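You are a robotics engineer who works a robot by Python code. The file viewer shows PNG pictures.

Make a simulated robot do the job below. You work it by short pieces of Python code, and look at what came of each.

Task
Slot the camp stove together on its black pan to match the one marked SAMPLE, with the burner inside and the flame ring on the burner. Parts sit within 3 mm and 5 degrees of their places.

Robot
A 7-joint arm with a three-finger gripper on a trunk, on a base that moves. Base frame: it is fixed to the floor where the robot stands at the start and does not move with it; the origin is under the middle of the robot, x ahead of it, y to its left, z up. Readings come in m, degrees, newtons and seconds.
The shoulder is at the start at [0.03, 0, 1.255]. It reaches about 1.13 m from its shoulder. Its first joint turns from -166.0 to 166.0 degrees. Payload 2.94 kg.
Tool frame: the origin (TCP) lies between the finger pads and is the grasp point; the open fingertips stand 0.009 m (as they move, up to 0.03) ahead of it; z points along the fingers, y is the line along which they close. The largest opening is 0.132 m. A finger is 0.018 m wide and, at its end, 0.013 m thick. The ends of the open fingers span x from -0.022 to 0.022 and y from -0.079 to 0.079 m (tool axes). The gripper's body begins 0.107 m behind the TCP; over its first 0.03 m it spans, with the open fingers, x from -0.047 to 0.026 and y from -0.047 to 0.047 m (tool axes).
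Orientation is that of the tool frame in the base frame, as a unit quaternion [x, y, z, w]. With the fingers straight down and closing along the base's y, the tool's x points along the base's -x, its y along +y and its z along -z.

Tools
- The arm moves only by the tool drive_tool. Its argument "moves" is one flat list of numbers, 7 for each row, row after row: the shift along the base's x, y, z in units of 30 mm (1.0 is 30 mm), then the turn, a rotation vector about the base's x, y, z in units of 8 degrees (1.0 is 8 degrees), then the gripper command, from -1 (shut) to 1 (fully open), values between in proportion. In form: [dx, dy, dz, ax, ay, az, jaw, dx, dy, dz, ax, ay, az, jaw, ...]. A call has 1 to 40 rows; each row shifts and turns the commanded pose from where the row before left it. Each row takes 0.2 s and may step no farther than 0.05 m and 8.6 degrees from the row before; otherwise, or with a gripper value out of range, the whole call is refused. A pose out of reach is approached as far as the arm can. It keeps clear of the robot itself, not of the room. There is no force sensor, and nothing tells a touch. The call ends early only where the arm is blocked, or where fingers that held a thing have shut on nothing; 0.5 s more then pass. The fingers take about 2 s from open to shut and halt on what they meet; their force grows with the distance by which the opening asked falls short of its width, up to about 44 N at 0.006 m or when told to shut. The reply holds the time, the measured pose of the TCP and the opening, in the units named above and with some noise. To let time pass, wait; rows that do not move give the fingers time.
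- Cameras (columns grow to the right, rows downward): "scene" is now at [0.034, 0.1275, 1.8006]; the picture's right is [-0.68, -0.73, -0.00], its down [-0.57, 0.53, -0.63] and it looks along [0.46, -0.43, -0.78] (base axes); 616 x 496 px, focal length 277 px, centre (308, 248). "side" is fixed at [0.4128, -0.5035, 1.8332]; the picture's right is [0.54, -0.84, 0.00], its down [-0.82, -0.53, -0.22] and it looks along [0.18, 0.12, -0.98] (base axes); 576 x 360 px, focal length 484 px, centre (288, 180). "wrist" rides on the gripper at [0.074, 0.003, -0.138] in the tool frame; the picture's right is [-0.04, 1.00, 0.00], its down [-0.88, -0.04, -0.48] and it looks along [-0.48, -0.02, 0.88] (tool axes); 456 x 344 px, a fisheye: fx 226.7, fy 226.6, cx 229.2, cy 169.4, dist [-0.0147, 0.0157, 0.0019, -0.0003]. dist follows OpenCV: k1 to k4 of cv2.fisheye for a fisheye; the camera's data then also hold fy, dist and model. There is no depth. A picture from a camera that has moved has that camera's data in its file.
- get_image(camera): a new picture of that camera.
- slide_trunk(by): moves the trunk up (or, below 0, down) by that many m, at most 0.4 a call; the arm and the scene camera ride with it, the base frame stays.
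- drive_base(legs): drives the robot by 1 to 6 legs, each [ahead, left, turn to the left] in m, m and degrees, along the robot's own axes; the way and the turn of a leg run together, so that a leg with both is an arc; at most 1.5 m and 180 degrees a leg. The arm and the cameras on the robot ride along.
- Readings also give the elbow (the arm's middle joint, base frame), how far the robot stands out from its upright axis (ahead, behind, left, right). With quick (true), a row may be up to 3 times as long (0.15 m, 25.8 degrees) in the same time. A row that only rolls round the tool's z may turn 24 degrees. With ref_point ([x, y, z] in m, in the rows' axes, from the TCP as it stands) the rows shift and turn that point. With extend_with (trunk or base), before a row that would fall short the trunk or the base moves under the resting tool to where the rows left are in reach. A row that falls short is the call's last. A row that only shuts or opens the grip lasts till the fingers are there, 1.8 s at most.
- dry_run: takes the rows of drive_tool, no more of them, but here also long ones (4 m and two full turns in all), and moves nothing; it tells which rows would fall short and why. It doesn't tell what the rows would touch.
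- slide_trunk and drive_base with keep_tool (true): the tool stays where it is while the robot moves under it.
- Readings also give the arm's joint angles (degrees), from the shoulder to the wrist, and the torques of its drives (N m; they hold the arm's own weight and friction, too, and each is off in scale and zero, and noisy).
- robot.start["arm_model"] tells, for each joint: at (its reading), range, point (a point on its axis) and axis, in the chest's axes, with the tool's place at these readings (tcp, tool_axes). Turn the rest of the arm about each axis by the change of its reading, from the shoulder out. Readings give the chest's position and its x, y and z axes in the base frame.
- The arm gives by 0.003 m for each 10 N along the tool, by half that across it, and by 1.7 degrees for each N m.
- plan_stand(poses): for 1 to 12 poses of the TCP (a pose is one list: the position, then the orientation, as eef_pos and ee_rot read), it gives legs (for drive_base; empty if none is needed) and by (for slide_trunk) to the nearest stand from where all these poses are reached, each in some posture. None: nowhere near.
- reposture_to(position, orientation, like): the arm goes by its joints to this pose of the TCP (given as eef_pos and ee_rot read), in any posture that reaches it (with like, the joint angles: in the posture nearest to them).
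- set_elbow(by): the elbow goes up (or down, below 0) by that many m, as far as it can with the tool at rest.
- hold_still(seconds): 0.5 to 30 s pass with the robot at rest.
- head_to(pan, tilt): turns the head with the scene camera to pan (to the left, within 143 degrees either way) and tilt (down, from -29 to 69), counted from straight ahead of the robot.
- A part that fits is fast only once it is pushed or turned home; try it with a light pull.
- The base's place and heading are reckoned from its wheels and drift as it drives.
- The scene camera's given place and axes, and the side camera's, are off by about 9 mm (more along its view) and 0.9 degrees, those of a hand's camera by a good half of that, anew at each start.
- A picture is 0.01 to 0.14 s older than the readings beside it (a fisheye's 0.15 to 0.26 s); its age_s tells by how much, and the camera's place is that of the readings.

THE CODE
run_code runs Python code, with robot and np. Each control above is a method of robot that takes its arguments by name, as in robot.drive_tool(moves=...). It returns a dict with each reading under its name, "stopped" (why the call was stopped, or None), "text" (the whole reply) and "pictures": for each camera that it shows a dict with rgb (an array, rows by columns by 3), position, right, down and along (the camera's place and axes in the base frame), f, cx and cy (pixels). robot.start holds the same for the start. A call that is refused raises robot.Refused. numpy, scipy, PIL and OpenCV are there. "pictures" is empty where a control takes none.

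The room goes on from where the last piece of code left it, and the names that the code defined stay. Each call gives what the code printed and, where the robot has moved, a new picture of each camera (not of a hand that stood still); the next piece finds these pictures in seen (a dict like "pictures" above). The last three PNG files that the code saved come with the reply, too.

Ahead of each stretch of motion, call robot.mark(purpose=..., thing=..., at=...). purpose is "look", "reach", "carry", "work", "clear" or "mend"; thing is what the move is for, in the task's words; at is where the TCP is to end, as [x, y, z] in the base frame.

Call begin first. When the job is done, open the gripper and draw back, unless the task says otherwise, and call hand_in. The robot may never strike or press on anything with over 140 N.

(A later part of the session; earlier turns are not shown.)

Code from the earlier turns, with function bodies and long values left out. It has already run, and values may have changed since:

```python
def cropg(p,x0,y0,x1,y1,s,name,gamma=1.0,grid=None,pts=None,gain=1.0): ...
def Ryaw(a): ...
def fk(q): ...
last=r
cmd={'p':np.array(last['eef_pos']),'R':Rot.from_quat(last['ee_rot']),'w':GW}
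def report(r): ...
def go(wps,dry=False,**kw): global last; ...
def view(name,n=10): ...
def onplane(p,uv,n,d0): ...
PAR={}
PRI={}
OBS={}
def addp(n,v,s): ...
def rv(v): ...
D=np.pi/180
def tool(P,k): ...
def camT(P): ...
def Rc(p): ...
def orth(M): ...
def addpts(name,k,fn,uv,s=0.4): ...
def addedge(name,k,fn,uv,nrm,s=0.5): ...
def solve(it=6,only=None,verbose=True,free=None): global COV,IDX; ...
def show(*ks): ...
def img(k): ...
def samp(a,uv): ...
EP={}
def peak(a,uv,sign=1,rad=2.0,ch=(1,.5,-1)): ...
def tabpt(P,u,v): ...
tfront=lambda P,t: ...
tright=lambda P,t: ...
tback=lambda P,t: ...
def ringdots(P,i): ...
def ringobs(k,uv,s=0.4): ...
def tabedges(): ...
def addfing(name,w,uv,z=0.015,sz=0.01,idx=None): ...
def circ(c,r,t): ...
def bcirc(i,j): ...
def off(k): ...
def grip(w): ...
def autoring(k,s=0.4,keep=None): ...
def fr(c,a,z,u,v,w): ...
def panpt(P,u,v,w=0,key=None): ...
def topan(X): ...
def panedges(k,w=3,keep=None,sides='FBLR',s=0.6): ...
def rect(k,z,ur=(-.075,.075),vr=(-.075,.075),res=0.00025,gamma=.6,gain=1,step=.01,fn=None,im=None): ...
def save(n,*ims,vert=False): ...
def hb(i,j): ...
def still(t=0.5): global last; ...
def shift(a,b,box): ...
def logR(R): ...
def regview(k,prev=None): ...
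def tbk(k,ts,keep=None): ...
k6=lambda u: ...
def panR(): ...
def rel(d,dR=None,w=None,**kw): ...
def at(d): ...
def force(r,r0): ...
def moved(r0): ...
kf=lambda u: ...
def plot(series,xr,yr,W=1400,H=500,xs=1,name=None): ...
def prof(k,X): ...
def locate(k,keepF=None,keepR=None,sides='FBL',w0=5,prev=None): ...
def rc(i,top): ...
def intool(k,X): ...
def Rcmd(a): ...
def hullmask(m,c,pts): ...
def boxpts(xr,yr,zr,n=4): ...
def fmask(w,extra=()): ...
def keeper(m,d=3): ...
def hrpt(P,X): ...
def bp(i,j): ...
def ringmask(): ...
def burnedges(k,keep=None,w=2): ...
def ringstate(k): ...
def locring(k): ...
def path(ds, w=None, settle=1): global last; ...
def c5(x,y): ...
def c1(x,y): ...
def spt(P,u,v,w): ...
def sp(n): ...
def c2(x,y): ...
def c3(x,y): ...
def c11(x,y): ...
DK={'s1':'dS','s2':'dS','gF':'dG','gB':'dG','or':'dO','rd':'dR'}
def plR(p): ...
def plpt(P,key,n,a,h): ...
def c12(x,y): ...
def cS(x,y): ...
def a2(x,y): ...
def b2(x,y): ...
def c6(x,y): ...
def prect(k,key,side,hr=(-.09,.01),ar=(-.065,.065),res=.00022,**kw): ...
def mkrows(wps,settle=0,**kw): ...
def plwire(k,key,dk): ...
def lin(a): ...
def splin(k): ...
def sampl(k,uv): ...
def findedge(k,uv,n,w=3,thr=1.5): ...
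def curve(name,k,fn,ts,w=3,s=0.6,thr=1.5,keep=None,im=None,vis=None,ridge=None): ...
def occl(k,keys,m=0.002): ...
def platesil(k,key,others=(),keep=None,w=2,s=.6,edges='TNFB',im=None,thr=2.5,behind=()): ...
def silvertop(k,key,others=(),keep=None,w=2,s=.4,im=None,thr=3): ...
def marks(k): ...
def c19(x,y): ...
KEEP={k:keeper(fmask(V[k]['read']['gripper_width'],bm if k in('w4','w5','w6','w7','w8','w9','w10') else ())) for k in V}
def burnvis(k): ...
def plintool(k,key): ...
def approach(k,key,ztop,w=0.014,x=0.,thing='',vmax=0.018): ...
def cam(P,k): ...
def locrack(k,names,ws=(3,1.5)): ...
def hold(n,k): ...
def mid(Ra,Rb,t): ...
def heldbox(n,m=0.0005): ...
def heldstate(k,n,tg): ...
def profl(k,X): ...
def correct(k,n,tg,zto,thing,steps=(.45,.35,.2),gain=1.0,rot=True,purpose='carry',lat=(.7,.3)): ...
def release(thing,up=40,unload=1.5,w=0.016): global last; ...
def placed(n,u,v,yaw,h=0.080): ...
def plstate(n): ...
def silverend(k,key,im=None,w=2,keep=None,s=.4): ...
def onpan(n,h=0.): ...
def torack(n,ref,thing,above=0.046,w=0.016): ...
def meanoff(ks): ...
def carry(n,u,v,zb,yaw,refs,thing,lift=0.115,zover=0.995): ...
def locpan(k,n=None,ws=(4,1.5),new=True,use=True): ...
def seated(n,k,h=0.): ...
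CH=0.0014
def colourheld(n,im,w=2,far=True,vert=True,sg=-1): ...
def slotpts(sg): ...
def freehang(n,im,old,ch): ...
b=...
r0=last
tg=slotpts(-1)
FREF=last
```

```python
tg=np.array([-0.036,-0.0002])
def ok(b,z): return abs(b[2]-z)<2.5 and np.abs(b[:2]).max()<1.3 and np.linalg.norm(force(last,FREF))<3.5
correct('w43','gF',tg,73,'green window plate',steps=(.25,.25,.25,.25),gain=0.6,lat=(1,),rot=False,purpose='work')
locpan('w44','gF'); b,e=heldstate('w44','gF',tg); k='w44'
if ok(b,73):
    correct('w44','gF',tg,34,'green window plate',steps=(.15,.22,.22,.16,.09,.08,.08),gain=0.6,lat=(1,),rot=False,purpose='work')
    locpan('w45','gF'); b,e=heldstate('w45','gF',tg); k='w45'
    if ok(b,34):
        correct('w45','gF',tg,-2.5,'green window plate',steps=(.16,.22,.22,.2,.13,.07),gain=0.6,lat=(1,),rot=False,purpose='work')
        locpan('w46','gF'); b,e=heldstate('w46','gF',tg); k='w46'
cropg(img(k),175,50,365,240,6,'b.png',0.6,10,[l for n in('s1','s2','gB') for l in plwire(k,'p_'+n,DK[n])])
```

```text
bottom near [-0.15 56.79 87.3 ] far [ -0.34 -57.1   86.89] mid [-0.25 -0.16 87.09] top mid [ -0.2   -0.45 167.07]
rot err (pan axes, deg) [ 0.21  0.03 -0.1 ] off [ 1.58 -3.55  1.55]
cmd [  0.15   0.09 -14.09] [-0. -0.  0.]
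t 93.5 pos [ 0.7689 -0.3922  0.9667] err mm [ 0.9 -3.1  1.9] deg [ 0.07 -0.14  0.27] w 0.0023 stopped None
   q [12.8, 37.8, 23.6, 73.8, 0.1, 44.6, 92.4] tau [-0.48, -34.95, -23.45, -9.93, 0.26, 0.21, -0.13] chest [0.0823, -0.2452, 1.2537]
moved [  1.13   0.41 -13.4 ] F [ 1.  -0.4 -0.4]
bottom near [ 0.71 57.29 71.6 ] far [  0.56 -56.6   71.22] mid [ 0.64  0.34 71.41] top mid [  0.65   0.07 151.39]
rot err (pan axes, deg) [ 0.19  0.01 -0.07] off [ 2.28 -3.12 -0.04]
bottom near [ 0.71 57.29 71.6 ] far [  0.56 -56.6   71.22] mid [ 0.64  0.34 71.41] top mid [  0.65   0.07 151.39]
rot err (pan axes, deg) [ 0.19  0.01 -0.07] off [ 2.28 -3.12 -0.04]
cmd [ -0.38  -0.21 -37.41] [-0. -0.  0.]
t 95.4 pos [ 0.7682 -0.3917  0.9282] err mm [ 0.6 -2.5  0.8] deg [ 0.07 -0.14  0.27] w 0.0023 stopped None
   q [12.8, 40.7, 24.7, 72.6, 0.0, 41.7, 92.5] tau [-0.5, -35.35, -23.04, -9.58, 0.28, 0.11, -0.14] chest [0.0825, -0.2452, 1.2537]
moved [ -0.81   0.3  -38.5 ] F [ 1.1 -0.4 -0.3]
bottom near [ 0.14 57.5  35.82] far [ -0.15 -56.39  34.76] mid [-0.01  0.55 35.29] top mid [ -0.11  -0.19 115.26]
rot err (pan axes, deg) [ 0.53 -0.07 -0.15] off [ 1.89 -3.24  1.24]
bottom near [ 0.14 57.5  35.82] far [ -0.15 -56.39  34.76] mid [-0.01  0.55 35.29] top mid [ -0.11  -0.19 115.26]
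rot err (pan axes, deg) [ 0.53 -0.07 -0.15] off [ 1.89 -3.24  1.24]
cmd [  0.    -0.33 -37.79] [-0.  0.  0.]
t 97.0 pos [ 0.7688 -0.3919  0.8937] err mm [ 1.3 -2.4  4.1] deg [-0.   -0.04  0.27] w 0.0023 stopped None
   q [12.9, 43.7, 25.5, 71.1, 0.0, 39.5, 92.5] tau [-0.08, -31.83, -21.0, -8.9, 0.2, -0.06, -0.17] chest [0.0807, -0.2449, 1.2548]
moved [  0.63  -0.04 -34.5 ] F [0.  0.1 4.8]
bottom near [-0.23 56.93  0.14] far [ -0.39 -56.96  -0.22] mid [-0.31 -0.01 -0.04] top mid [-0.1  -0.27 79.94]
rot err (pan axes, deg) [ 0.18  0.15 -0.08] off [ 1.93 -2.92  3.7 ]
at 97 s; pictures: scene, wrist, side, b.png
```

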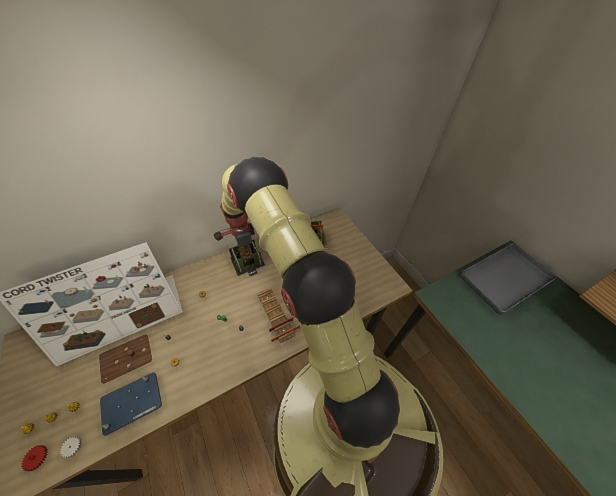

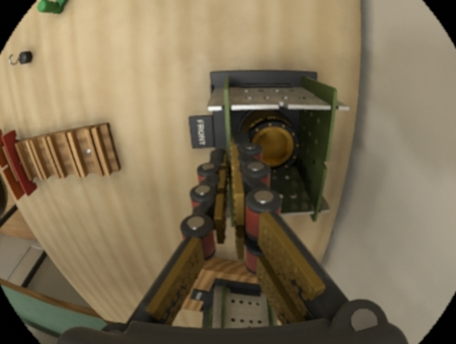

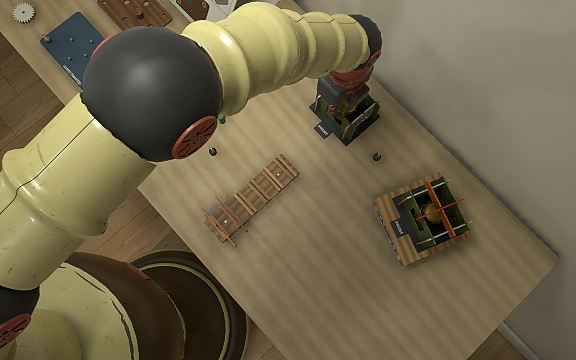

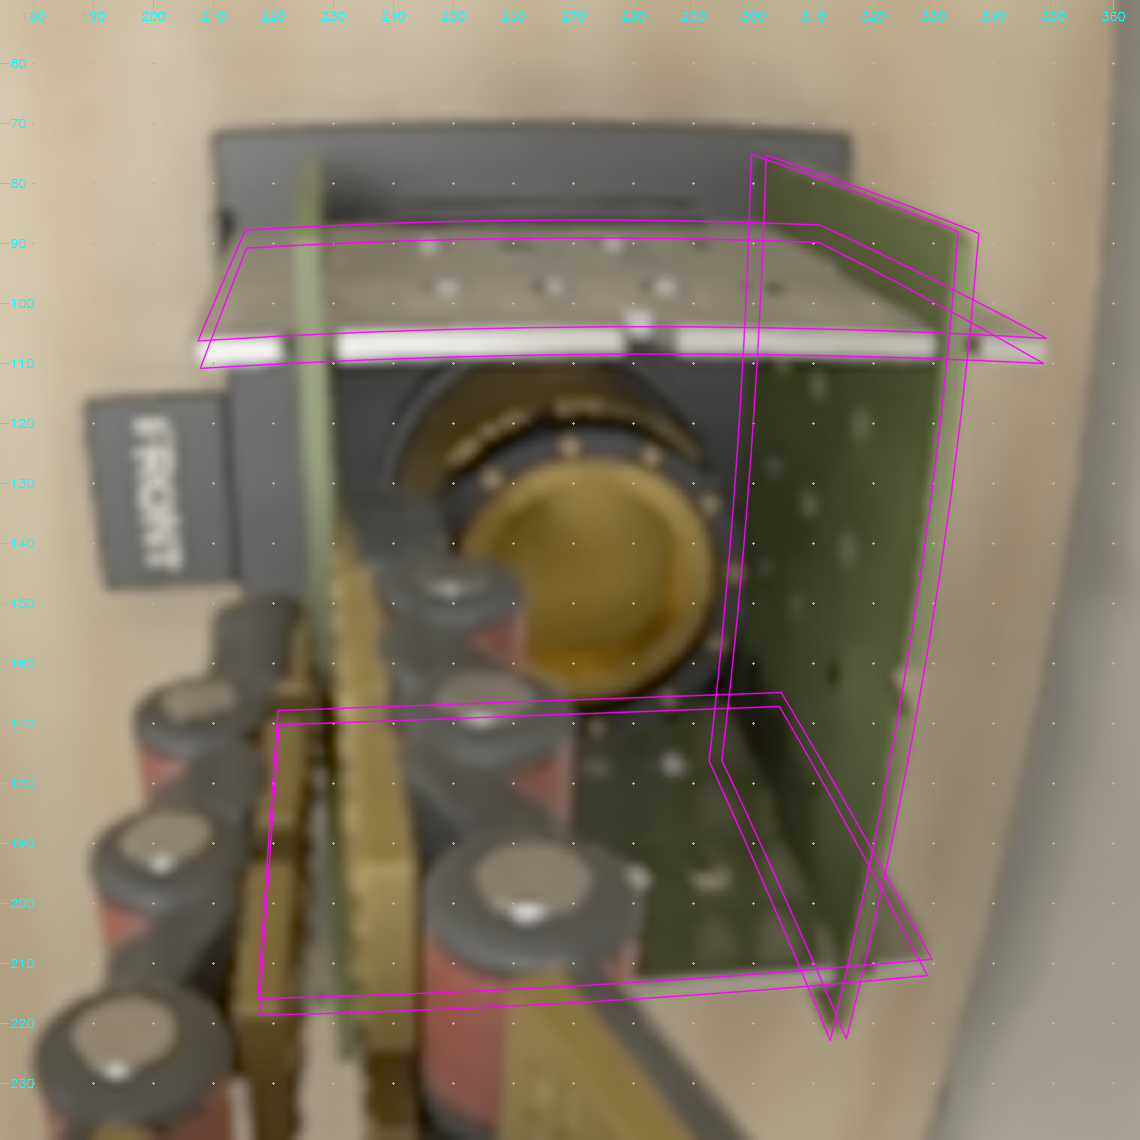

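```python
release('green window plate',unload=1.5)
placed('gF',*tg,0); locpan('w47')
solve(verbose=False,it=3); show('k_or','k_rd','dO','dR','rackz')
kw=dict(hr=(-.035,.008),ar=(-.065,.065),res=.00015,step=.005)
save('a.png',np.hstack([prect('w33','k_or',1,**kw),prect('w33','k_rd',1,**kw)]),np.hstack([prect('w42','k_or',1,**kw),prect('w42','k_rd',1,**kw)]),np.hstack([prect('w44','k_or',1,**kw),prect('w44','k_rd',1,**kw)]),vert=True)
cropg(img('w47'),175,50,345,220,6,'b.png',0.6,10)
o,oR=off('w19'); go([(PAR['k_or'][:3]+[0,0,.1],oR.inv()*Ryaw(-104),0.016),(PAR['k_or'][:3]+[0,0,.016],oR.inv()*Ryaw(-104),0.016)],dry=True)
```

```text
t 99.5 pos [ 0.7676 -0.3936  0.9329] err mm [ 0.1 -4.1  1.8] deg [-0.   -0.04  0.27] w 0.016 stopped None
   q [12.9, 41.3, 23.2, 73.7, 0.0, 41.7, 92.4] tau [-0.62, -34.73, -22.97, -9.3, 0.21, 0.13, -0.08] chest [0.0816, -0.2443, 1.2563]
k_or [ 0.4356 -0.3168  0.8313 -0.2468  0.0264 -0.0006] +- [0.0003 0.0003 0.0008 0.0019 0.0093 0.0016]
k_rd [ 0.4729 -0.3259  0.8313 -0.2471  0.0395 -0.0009] +- [0.0003 0.0003 0.0008 0.002  0.0054 0.0017]
dO [0.057  0.0232 0.0012] +- [0.0001 0.0003 0.0001]
dR [0.049  0.0233 0.001 ] +- [0.0002 0.0004 0.0001]
rackz [0.8081] +- [0.0008]
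13 every row is in reach
at 100 s; pictures: scene, wrist, side, a.png, b.png
```

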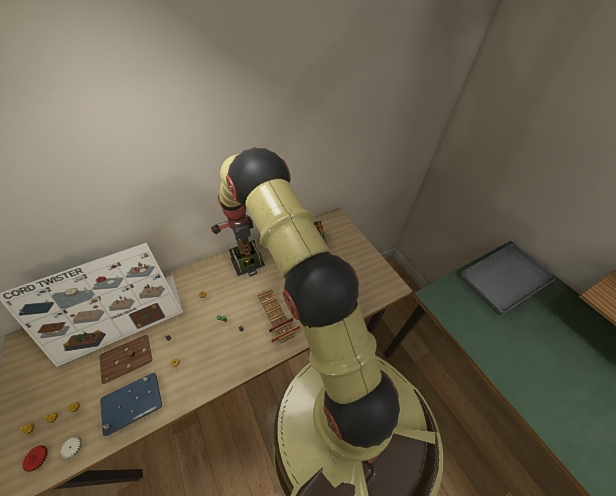

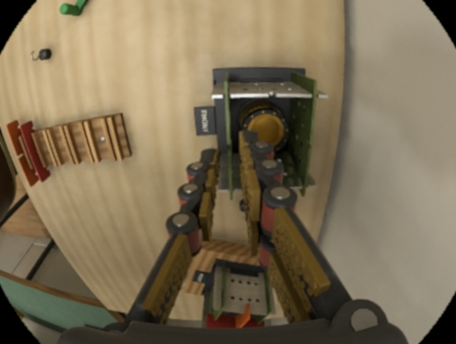

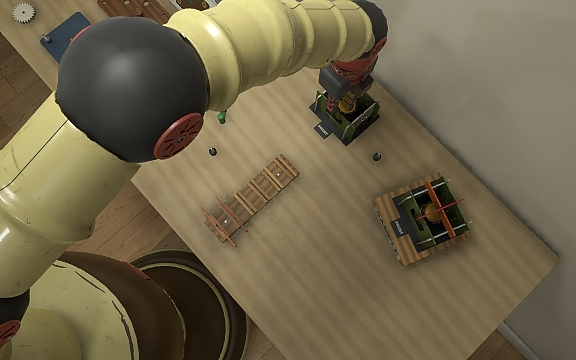

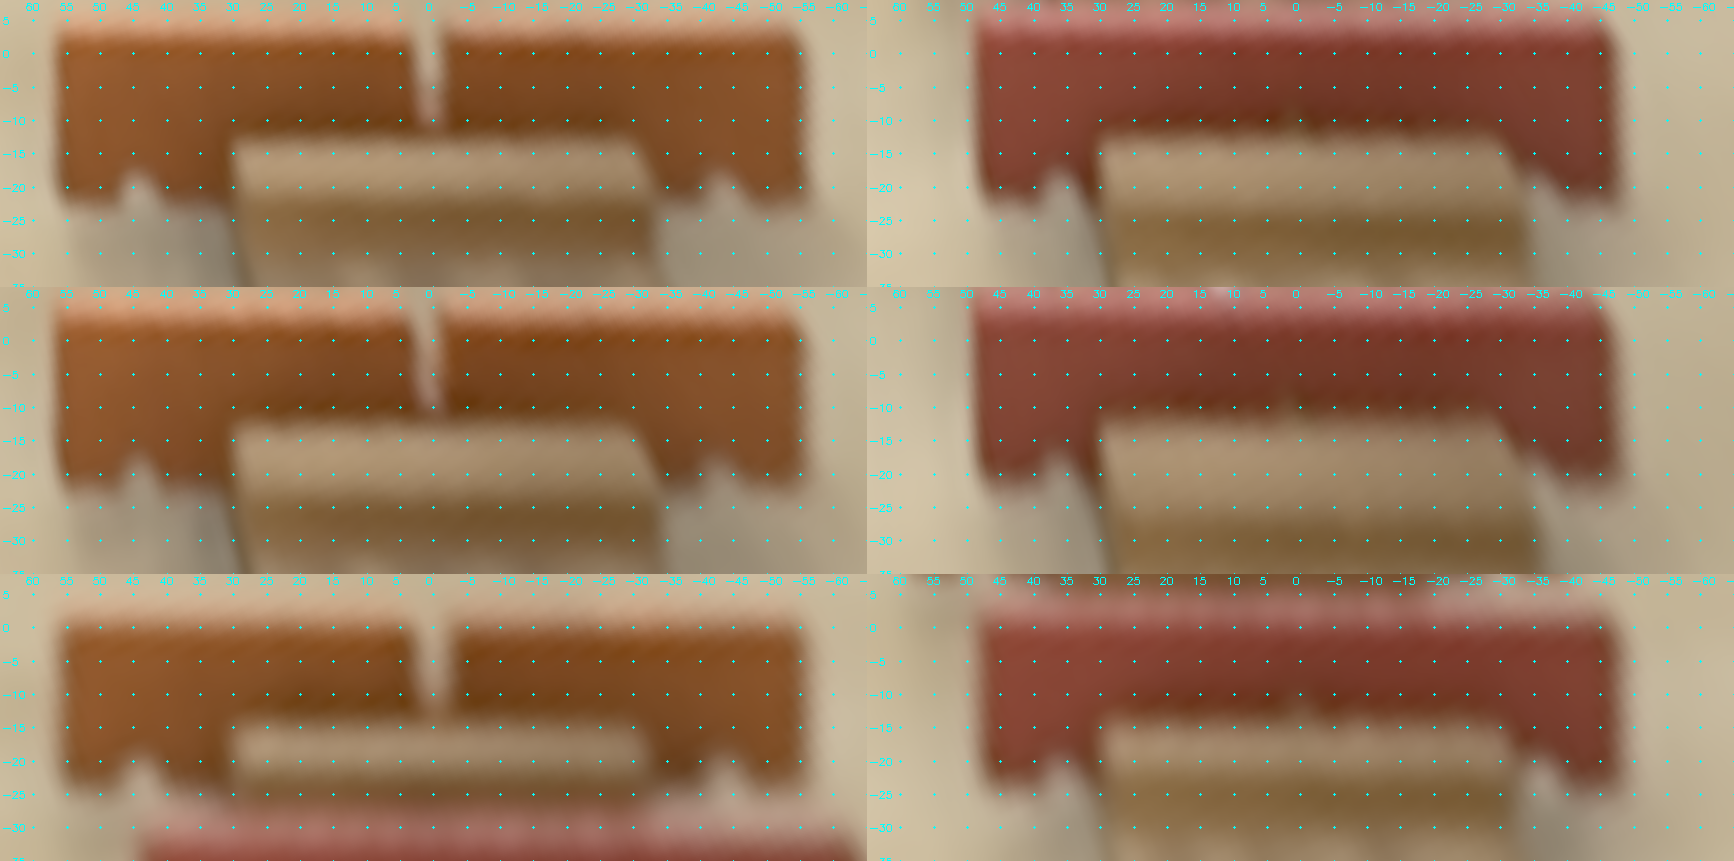

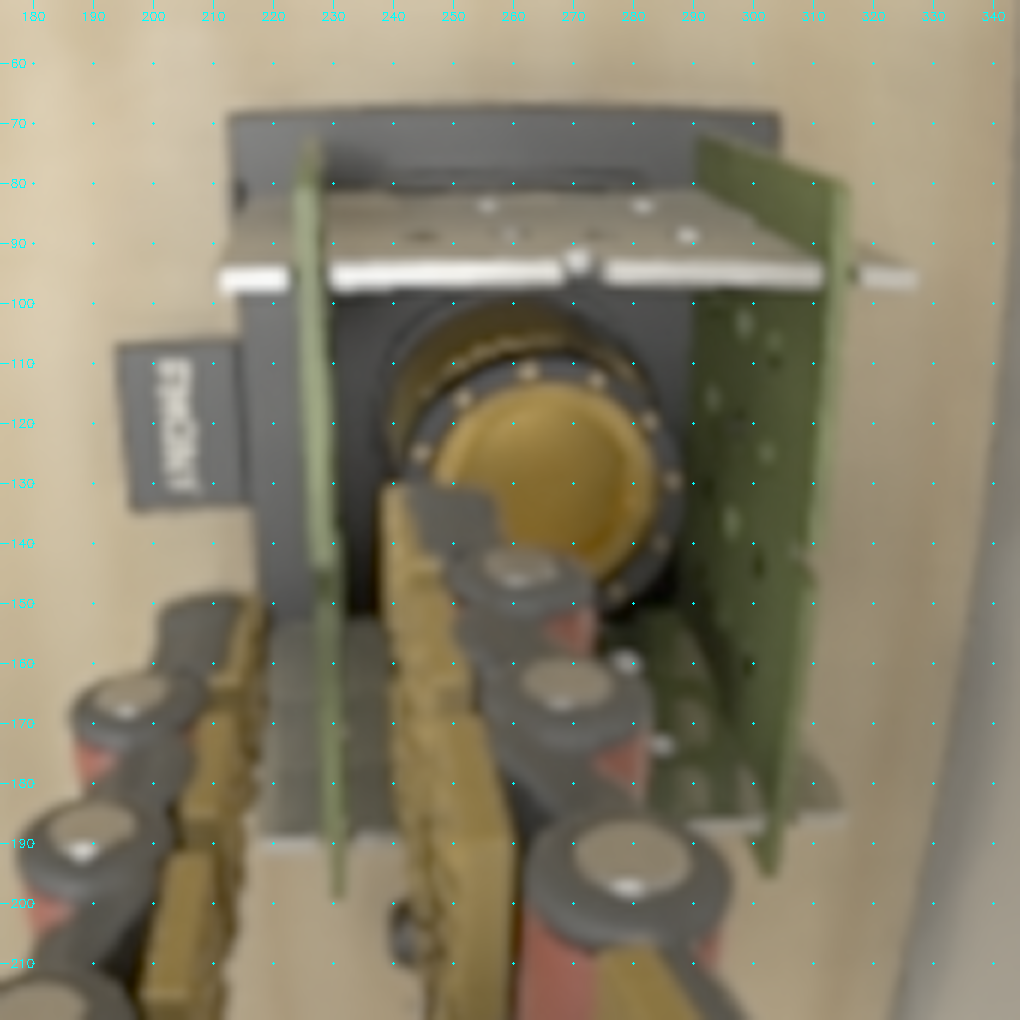

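```python
for n in list(OBS):
    if n.startswith('e_k_orT') or n.startswith('e_k_rdT') or n.startswith('e_k_orB') or n.startswith('e_k_rdB'): OBS.pop(n); EP.pop(n,None)
for d in ('dO','dR'): PRI[d][0][:]=[PAR[d][0],.026,.0014]; PRI[d][1][2]=.00005; PAR[d][1]=.026; PAR[d][2]=.0014
for n in ('or','rd'): PRI['k_'+n][1][4]=.2*D; PAR['k_'+n][2]=PAR['rackz'][0]+.026; PAR['k_'+n][4]=0
def bartop(k,key,w=1.5,keep=None):
    dk=DK[key[-2:]]; c=(cam(PAR,k)['position']-PAR[key][:3])@plR(PAR[key]); a=np.linspace(.14,.9,7); sn=np.sign(c[0])
    if abs(c[0])>0.06: curve(f'e_{key}I_{k}',k,lambda P,t:plpt(P,key,sn*P[dk][2],t*P[dk][0],0),np.r_[-a,a],w=w,s=.8,keep=keep)
    elif abs(c[0])<0.012: curve(f'e_{key}I_{k}',k,lambda P,t:plpt(P,key,0,t*P[dk][0],0),np.r_[-a,a],w=w,s=.5,keep=keep,ridge=(.0015,(1,-1.4,0)),thr=1)
for k in ['w19','w20','w26','w27','w32','w33','w41','w42']:
    for n in ('or','rd'): platesil(k,'k_'+n,['k_or','k_rd'],KEEP[k],w=1.5,edges='NF')
solve(verbose=False,it=3); show('k_or','k_rd','dO','dR')
torack('or','w19','orange bar',above=0.048)
view('w48'); regview('w48'); solve(verbose=False,it=2,free=['v_w48'])
cropg(img('w48'),0,0,456,344,2.4,'a.png',0.7,20)
save('b.png',cropg(img('w48'),195,60,295,215,7,None,0.7,10),cropg(img('w48'),195,60,295,215,7,None,0.7,10,plwire('w48','k_or','dO')+plwire('w48','k_rd','dR')))
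```

```text
k_or [ 0.4351 -0.3166  0.8329 -0.2447  0.0001  0.0001] +- [0.0004 0.0003 0.0013 0.0046 0.0034 0.0017]
k_rd [ 0.472  -0.3259  0.8329 -0.2467  0.     -0.0001] +- [0.0005 0.0004 0.0013 0.0075 0.0034 0.0017]
dO [0.0568 0.0253 0.0014] +- [0.0001 0.0011 0.    ]
dR [0.0489 0.0253 0.0014] +- [0.0003 0.0011 0.    ]
t 103.1 pos [ 0.436  -0.3164  0.8829] err mm [ 1.4 -1.5  1.5] deg [ 0.19 -0.18  0.23] w 0.016 stopped None
   q [12.7, 12.3, 45.2, 117.6, 2.1, 4.8, 89.5] tau [-0.46, -18.33, -14.22, -2.17, 0.16, 0.36, -0.11] chest [0.0785, -0.2444, 1.2569]
at 103 s; pictures: scene, wrist, side, a.png, b.png
```

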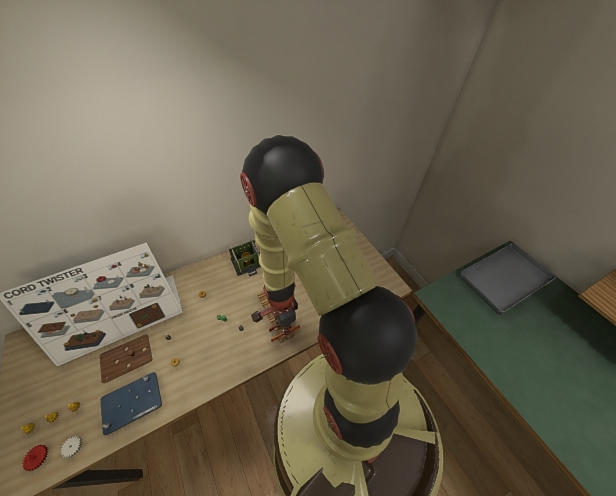

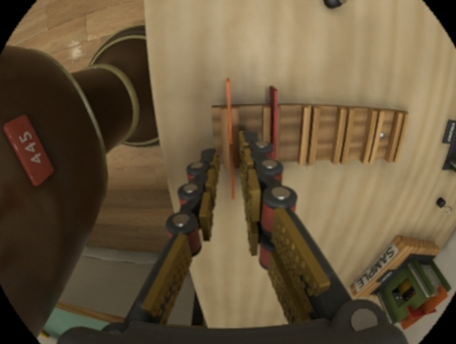

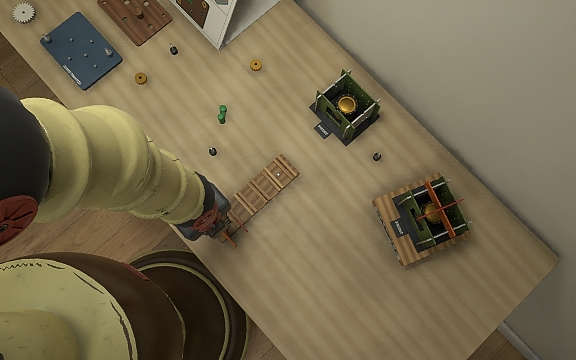

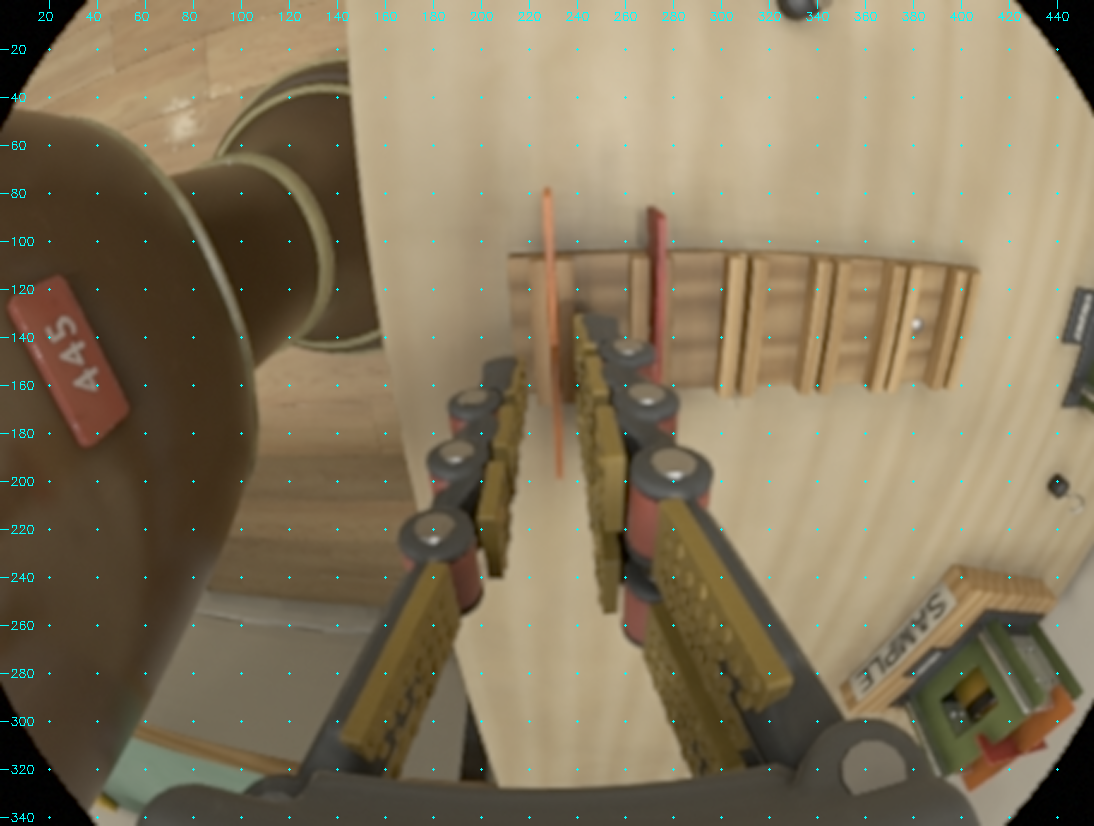

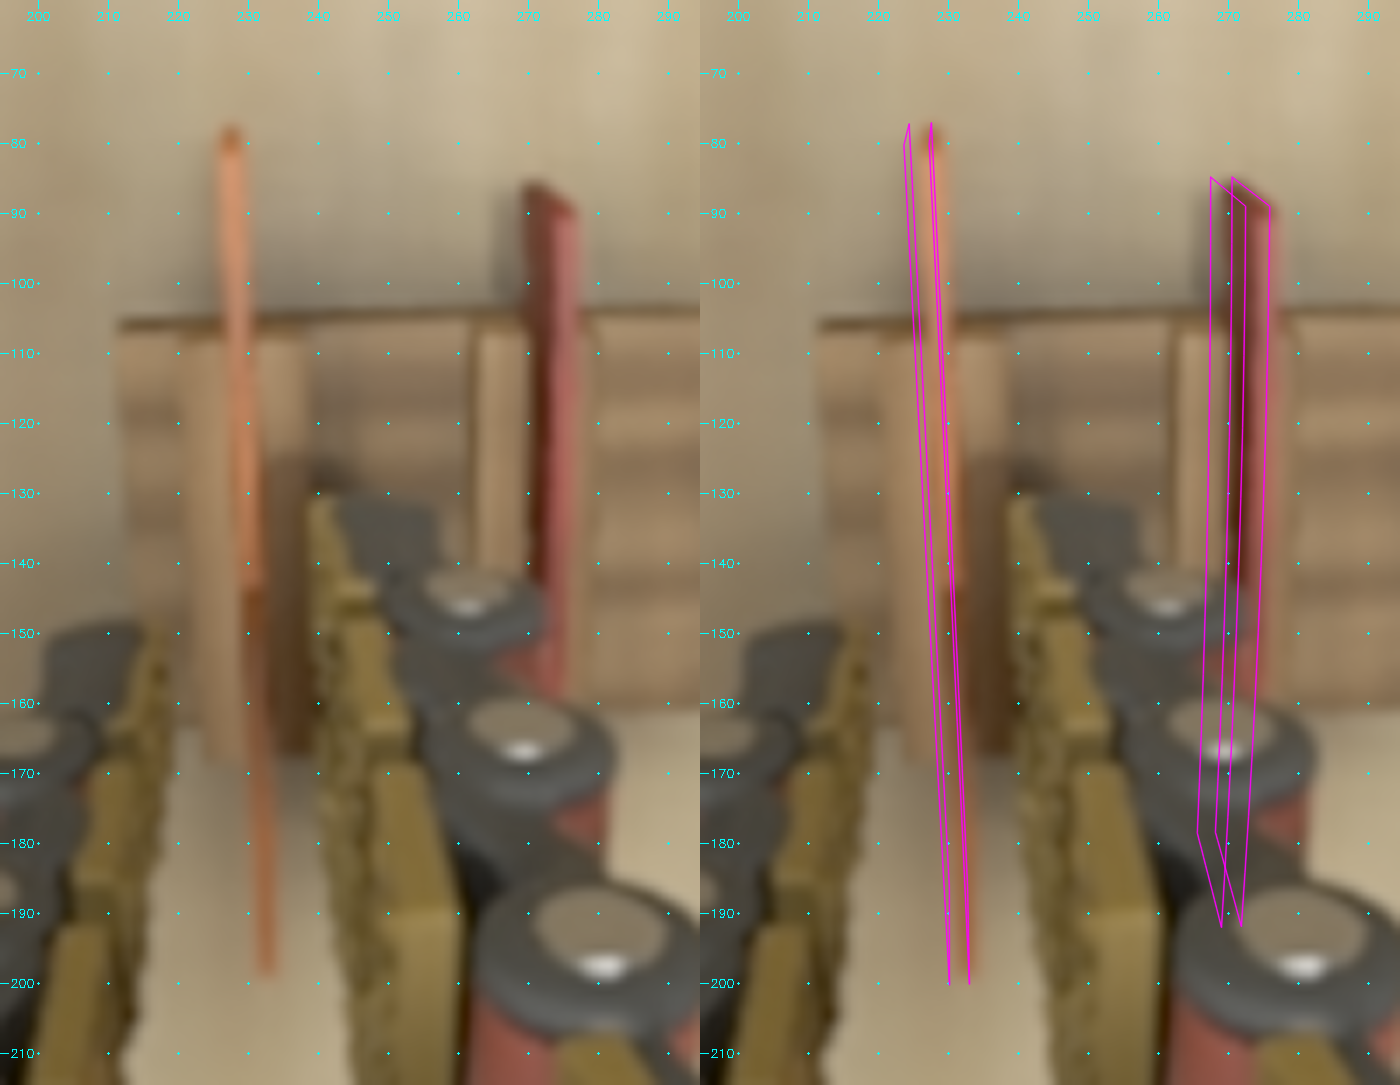

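```python
c0=(PAR['k_or'][:2]+PAR['k_gB'][:2])/2
addp('rack',[*c0,-14.2*D,0.110,0.03,0.010,0.0382,0.008],[.003,.003,1*D,.005,.002,.002,.0003,.002])
def rpt(P,u,v,w): r=P['rack']; return fr(r,r[2],P['rackz'][0],u,v,w)
def rackedges(k,names,w=2):
    r=PAR['rack']; c=(cam(PAR,k)['position']-rpt(PAR,0,0,0))@rv([0,0,r[2]]); vis=occl(k,['k_'+n for n in names],.003); kp=KEEP[k]; ts=np.linspace(-.022,.022,7)
    for sg in(1,-1):
        if c[0]*sg<r[3] and abs(c[0]-sg*r[3])<0.17: curve(f'rk_e{sg}_{k}',k,lambda P,t,sg=sg:rpt(P,sg*P['rack'][3],t,0),ts,w=w,keep=kp,vis=vis)
    us=np.array([i*.0382+d for i in range(-2,3) for d in(-.003,.003)])
    curve(f'rk_R_{k}',k,lambda P,t:rpt(P,t,-P['rack'][4],0),us,w=w,keep=kp,vis=vis)
    curve(f'rk_L_{k}',k,lambda P,t:rpt(P,t,P['rack'][4],P['table'][2]-P['rackz'][0]),us,w=w,keep=kp,vis=vis)
    for i in range(6):
        u=(i-2.5)*r[6]; sg=np.sign(c[0]-u)
        if abs(c[0]-u)>0.06: curve(f'rk_r{i}_{k}',k,lambda P,t,i=i,sg=sg:rpt(P,(i-2.5)*P['rack'][6]+sg*P['rack'][7],t,P['rack'][5]/2),ts,w=w,keep=kp,vis=vis,ridge=(.0015,(-1,-1,0)),thr=3)
def bar(k,n,w=2):
    key='k_'+n; dk=DK[n]; bartop(k,key,w,KEEP[k])
    for nm,f in [('b',lambda P,t:plpt(P,key,t,P[dk][0],-P[dk][1]+CH)),('t',lambda P,t:plpt(P,key,t,P[dk][0]-CH,0)),('f',lambda P,t:plpt(P,key,t,-P[dk][0]+CH,0))]:
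        curve(f'e_{key}{nm}_{k}',k,f,[0.],w=min(w,1.8),s=.4,keep=KEEP[k])
KEEP['w48']=keeper(fmask(0.016))
for it,w in enumerate((3,2,1.5)):
    bar('w48','or',w); curve('tf_w48','w48',tfront,np.arange(.02,.9,.03),w=w,keep=KEEP['w48'])
    if it: rackedges('w48',['or','rd'],w); platesil('w48','k_rd',[],KEEP['w48'],w=1.5,edges='N')
    for k,nm in [('w32',['or','rd','gF','gB']),('w33',['or','rd','gF','gB']),('w41',['or','rd','gF']),('w42',['or','rd','gF']),('w46',['or','rd']),('w47',['or','rd'])]:
        rackedges(k,nm,w)
        for n in('or','rd'):
            key='k_'+n; dk=DK[n]; a=np.linspace(.14,.9,7)
            if it and k<'w46':
                curve(f'e_{key}I_{k}',k,lambda P,t,key=key,dk=dk:plpt(P,key,P[dk][2]*0,t*P[dk][0],0),np.r_[-a,a],w=1.5,s=2.,keep=KEEP[k])
    solve(verbose=('w48' if it==2 else False),it=3)
show('rack','rackz','k_or','k_rd','dO','table'); plintool('w48','k_or'); print(off('w48')[0]*1000, 'rail top in tool',intool('w48',rpt(PAR,-2.5*.0382,0,PAR['rack'][5]))*1000)
print('tip',onplane(cam(PAR,'T'),np.array([(238.6,130.2)]),[1,0,0],PAR['fing'].sum()),onplane(cam(PAR,'T'),np.array([(218,148)]),[1,0,0],PAR['fing'][0]))
cropg(img('w48'),195,60,420,215,6,'b.png',0.7,10,marks('w48'))
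```

```text
{'rd_w48': 0.5, 'e_k_orI_w48': 0.8, 'e_k_orb_w48': 0.8, 'e_k_ort_w48': 0.5, 'e_k_orf_w48': 2.1, 'tf_w48': 0.6, 'rk_e-1_w48': 0.6, 'rk_R_w48': 1.2, 'rk_L_w48': 1.0, 'rk_r2_w48': 0.4, 'rk_r3_w48': 0.7, 'rk_r4_w48': 1.2, 'rk_r5_w48': 2.2, 'e_k_rdN1_w48': 0.3}
rack [ 0.5273 -0.3406 -0.2361  0.1121  0.0293  0.0108  0.0385  0.0079] +- [0.0003 0.0003 0.0021 0.0002 0.0001 0.0011 0.0001 0.0003]
rackz [0.8077] +- [0.0008]
k_or [ 0.4353 -0.3167  0.8327 -0.2478  0.0003 -0.0003] +- [0.0003 0.0003 0.0009 0.0028 0.0034 0.0017]
k_rd [ 0.4723 -0.3258  0.8326 -0.2454  0.0003 -0.0001] +- [0.0004 0.0004 0.0009 0.0059 0.0034 0.0017]
dO [0.0568 0.025  0.0014] +- [0.0001 0.0005 0.    ]
table [ 0.2321 -0.8215  0.8    -0.2462  0.558 ] +- [0.0006 0.0007 0.0008 0.0009 0.001 ]
k_or in tool [-0.1946  0.8715 51.0977] along [57.2957  0.0356  0.0748] up [  0.0748  -0.0251 -57.2957]
[-0.066  -1.5051  2.4168] rail top in tool [-1.9335  0.4379 65.3434]
tip [[0.0216 0.0078 0.0293]] [[ 0.0087 -0.0082  0.0276]]
at 103 s; pictures: b.png
```

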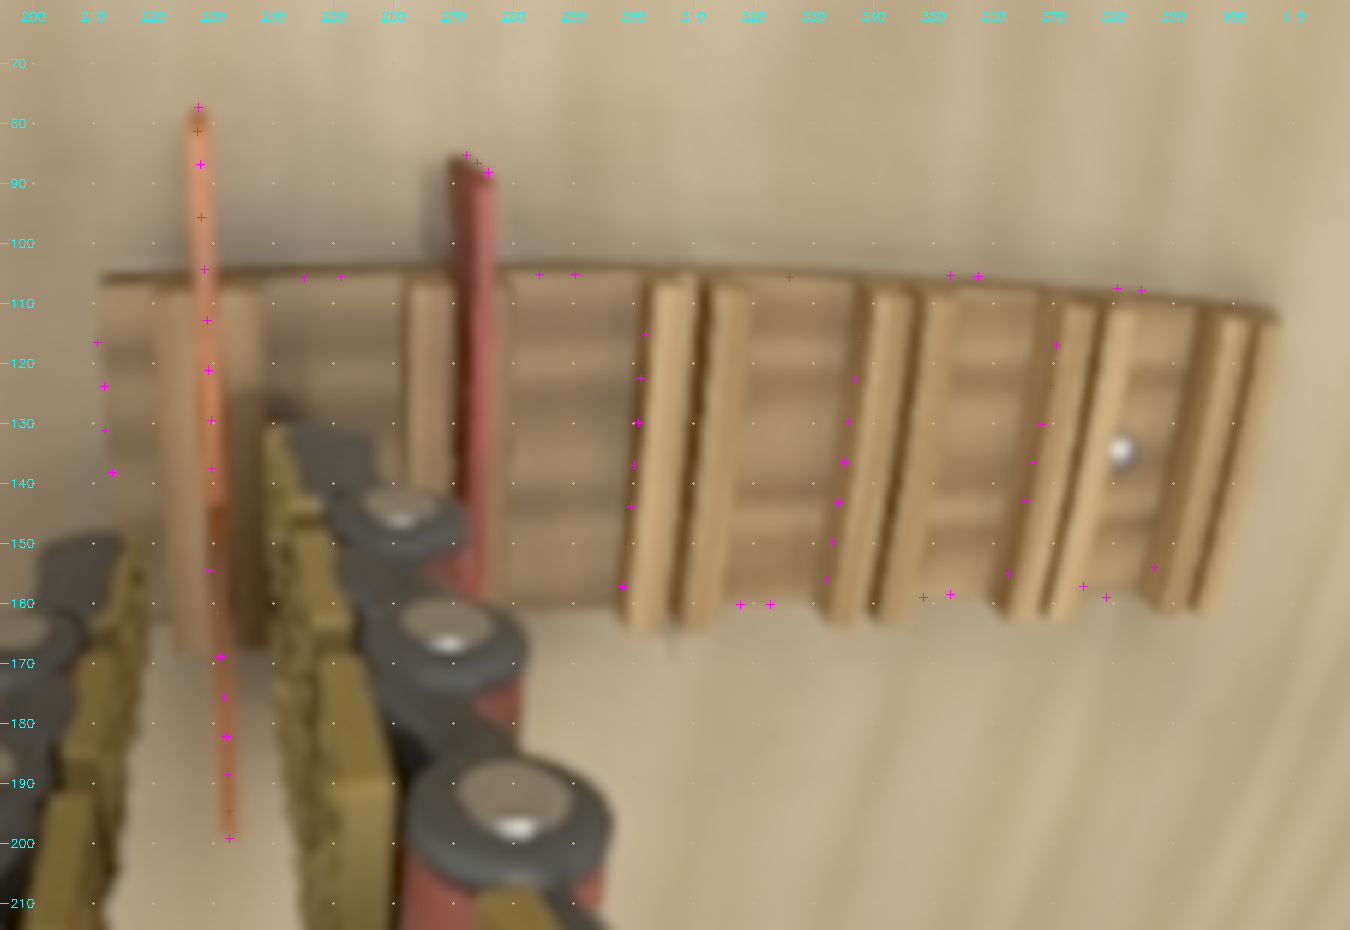

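```python
for n in list(OBS):
    if n.startswith('rk_') or (n.startswith('e_k_orI') or n.startswith('e_k_rdI')) and not n.endswith('w48'): OBS.pop(n); EP.pop(n,None)
for d in ('dO','dR'): PRI[d][1][1]=.0005
solve(verbose='w48',it=3); show('dO','k_or'); plintool('w48','k_or')
r0=last
robot.mark(purpose='reach',thing='orange bar',at=at([0,0,-30]))
last=robot.slide_trunk(by=-0.031); cmd['p']=cmd['p']+[0,0,-0.031]; report(last); print(moved(r0),force(last,r0))
view('w49'); regview('w49'); solve(verbose=False,it=2,free=['v_w49']); KEEP['w49']=KEEP['w48']
for w in (3,2,1.5):
    bar('w49','or',w); curve('tf_w49','w49',tfront,np.arange(.02,.9,.03),w=w,keep=KEEP['w49']); platesil('w49','k_rd',[],KEEP['w49'],w=1.5,edges='NF'); solve(verbose='w49' if w<2 else False,free=['v_w49'])
plintool('w49','k_or'); print(off('w49')[0]*1000)
cropg(img('w49'),195,60,420,235,6,'b.png',0.7,10,marks('w49'))
```

```text
{'rd_w48': 0.5, 'e_k_orI_w48': 0.8, 'e_k_orb_w48': 0.7, 'e_k_ort_w48': 0.9, 'e_k_orf_w48': 0.1, 'tf_w48': 0.6, 'e_k_rdN1_w48': 0.1}
dO [0.0568 0.0259 0.0014] +- [0.0001 0.0003 0.    ]
k_or [ 0.4353 -0.3167  0.8336 -0.2464  0.0001 -0.0001] +- [0.0003 0.0003 0.0009 0.0029 0.0034 0.0017]
k_or in tool [-0.1265  0.9093 49.6208] along [57.2957  0.0312  0.068 ] up [  0.0681  -0.1047 -57.2956]
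t 104.2 pos [ 0.4347 -0.3162  0.8524] err mm [ 0.1 -1.3  2. ] deg [ 0.17 -0.34  0.23] w 0.016 stopped None
   q [12.7, 12.5, 45.4, 117.5, 2.2, 4.5, 89.5] tau [-0.73, -18.4, -14.48, -2.45, 0.12, 0.22, -0.05] chest [0.0779, -0.245, 1.2284]
[ -1.31  -0.15 -30.5 ] [-0.5 -0.7  0.3]
{'rd_w49': 0.5, 'e_k_orI_w49': 0.6, 'e_k_orb_w49': 0.4, 'e_k_ort_w49': 0.4, 'e_k_orf_w49': 0.3, 'tf_w49': 0.2, 'e_k_rdN1_w49': 0.1}
k_or in tool [-0.4437  0.8579 18.8679] along [57.2957  0.056   0.0731] up [  0.0731  -0.0552 -57.2957]
[-0.0768 -1.1855  2.0411]
at 104 s; pictures: scene, wrist, side, b.png
```

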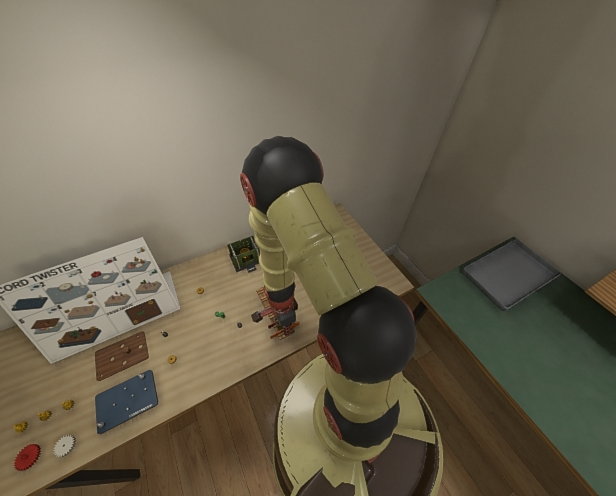

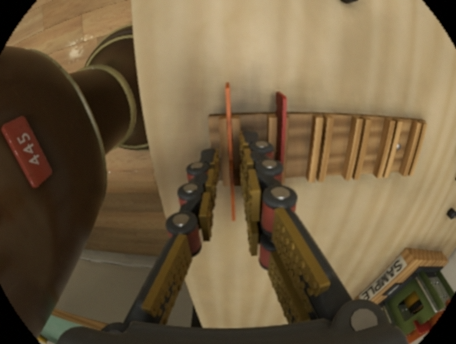

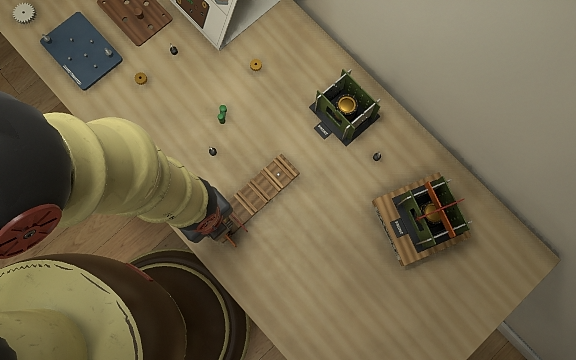

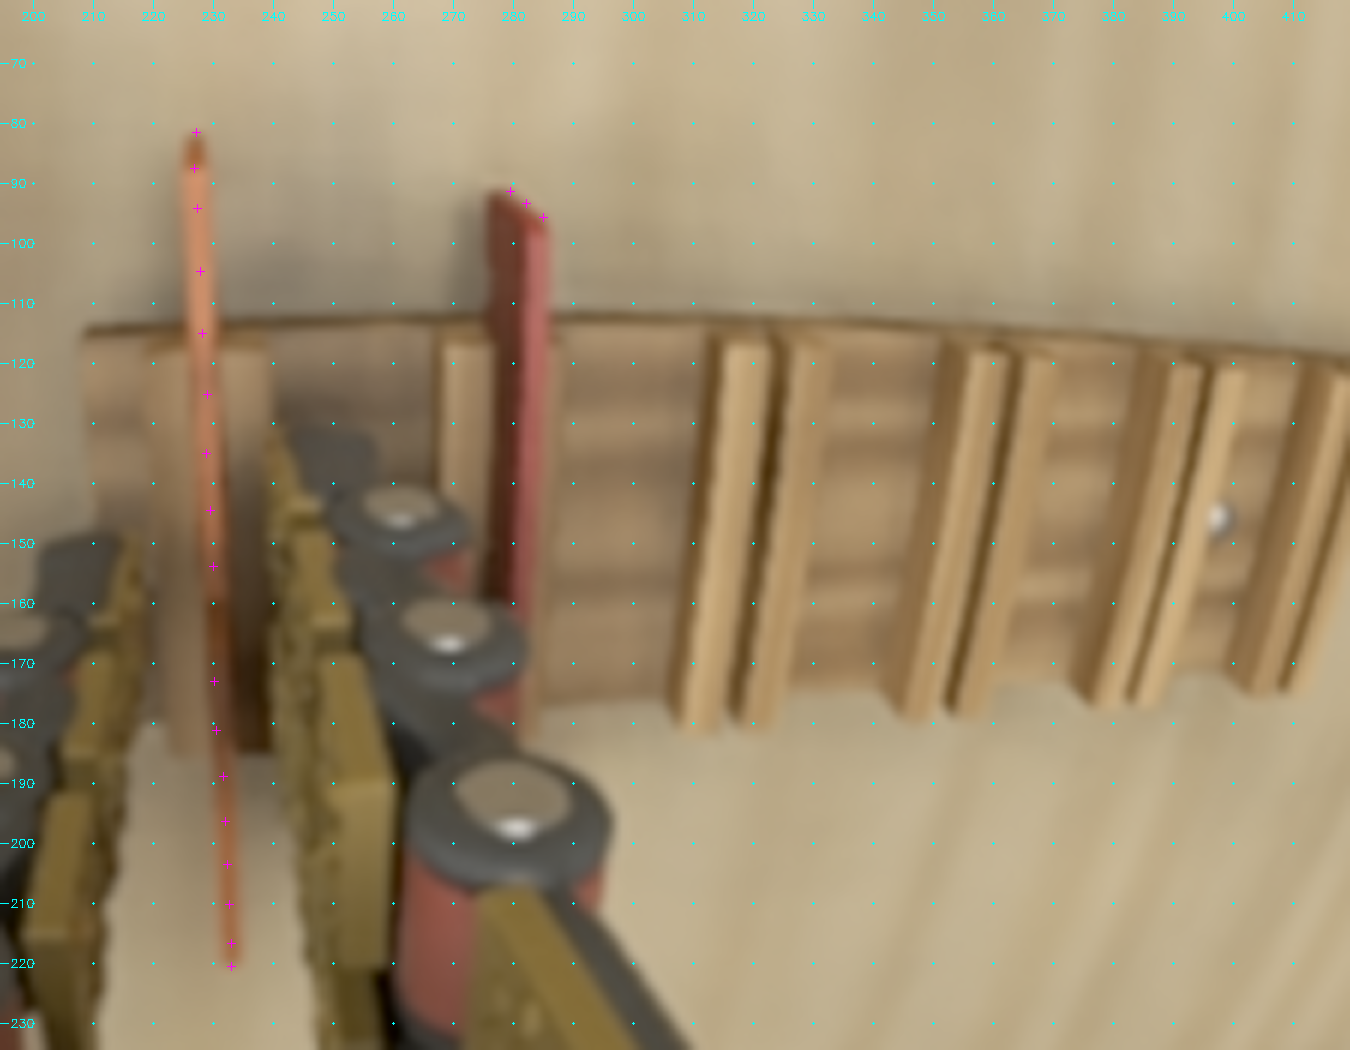

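```python
FREF=last
robot.mark(purpose='reach',thing='orange bar',at=at([.7,0,-2.6]))
path([[.7,0,-2.6]],settle=0)
r0=last; grip(0.0); print(moved(r0),force(last,r0))
view('w50'); regview('w50','w49'); solve(verbose=False,it=2,free=['v_w50']); KEEP['w50']=keeper(fmask(0.0024))
for w in (2,1.5):
    bar('w50','or',w); OBS.pop('e_k_orI_w50',None); curve('tf_w50','w50',tfront,np.arange(.02,.9,.03),w=w,keep=KEEP['w50']); platesil('w50','k_rd',[],KEEP['w50'],w=1.5,edges='NF'); solve(verbose=False,free=['v_w50'])
hold('or','w50'); solve(verbose=False,free=['h_or']); show('h_or')
for w in (2,1.5): colourheld('or','w50',w,vert=False); solve(verbose='h_or',free=['h_or','v_w50'])
show('h_or'); print(PAR['h_or'][3:]/D)
save('c.png',cropg(img('w50'),205,60,255,235,6.5,None,0.7,10),cropg(img('w50'),205,60,255,235,6.5,None,0.7,10,plwire('H','h_or','dO')))
assert 0.001<last['gripper_width']<0.004 and abs(PAR['h_or'][1])<0.004 and PAR['h_or'][2]>-0.019
tg=slotpts(0)
carry('or',*tg,0.088,-90,['w35','w36','w37','w43','w44','w45'],'orange bar',lift=0.07,zover=0.965)
locpan('w51','or'); FREF=last
freehang('or','w51','w50',(1,-.7,-.3))
heldstate('w51','or',tg)
cropg(img('w51'),150,55,310,225,6.5,'b.png',0.6,10,marks('w51'))
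cropg(img('w51'),195,60,255,130,14,'a.png',0.7,10)
```

```text
t 104.8 pos [ 0.4371 -0.3155  0.8498] err mm [ 1.8 -0.5  2. ] deg [ 0.19 -0.18  0.23] w 0.016 stopped None
   q [12.6, 13.0, 45.6, 117.0, 2.4, 4.3, 89.3] tau [-0.61, -18.48, -15.05, -1.99, 0.17, 0.28, -0.09] chest [0.0784, -0.2452, 1.2285]
moved [ 2.13  1.3  -2.6 ] F [ 0.5  0.3 -1.8]
t 106.0 pos [ 0.4367 -0.3153  0.8494] err mm [ 1.4 -0.3  1.6] deg [ 0.19 -0.18  0.23] w 0.0024 stopped None
   q [12.6, 13.1, 45.5, 117.0, 1.9, 4.3, 89.8] tau [-0.25, -19.28, -14.9, -1.99, 0.21, 0.24, -0.12] chest [0.0784, -0.2451, 1.2285]
[-0.44  0.09 -0.4 ] [ 0.1  1.  -1.1]
h_or [-0.     -0.0009 -0.016  -0.     -0.     -0.001 ] +- [0.001  0.0005 0.0003 0.0175 0.0175 0.0026]
{'e_h_orb_w50': 0.3, 'e_h_ort_w50': 0.5, 'e_h_orf_w50': 0.3, 'e_h_orl_w50': 0.5}
{'e_h_orb_w50': 0.4, 'e_h_ort_w50': 0.6, 'e_h_orf_w50': 0.2, 'e_h_orl_w50': 0.5}
h_or [ 0.0002 -0.001  -0.0159 -0.0031 -0.     -0.0015] +- [0.0001 0.0002 0.0004 0.0031 0.0175 0.0027]
[-0.1783 -0.0003 -0.0869]
slots [[  0.0689 -44.2447  80.5558]
 [ -0.1963  43.7197  80.4329]]
t 109.4 pos [ 0.8018 -0.3993  0.9339] err mm [-0.7 -1.5  2.1] deg [ 0.07 -0.31  0.31] w 0.0024 stopped None
   q [12.8, 43.6, 20.0, 68.4, 0.0, 47.6, 92.5] tau [-0.7, -35.58, -24.33, -10.85, 0.16, 0.23, -0.08] chest [0.0814, -0.2452, 1.2272]
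{'e_h_orb_w50': 0.4, 'e_h_ort_w50': 0.6, 'e_h_orf_w50': 0.2, 'e_h_orv_w51': 0.3, 'e_h_orr_w51': 0.3}
h_or [-0.0002 -0.001  -0.0159 -0.0025  0.001  -0.0015] +- [0.0001 0.0002 0.0003 0.0023 0.0026 0.0025]
[-0.1425  0.0596 -0.0865]
bottom near [-0.04 57.63 89.07] far [ -0.26 -55.98  89.3 ] mid [-0.15  0.83 89.18] top mid [ -0.13   0.88 115.1 ]
rot err (pan axes, deg) [-0.12  0.05 -0.11] off [ 1.78 -2.18  2.12]
at 109 s; pictures: scene, wrist, side, c.png, b.png, a.png
```

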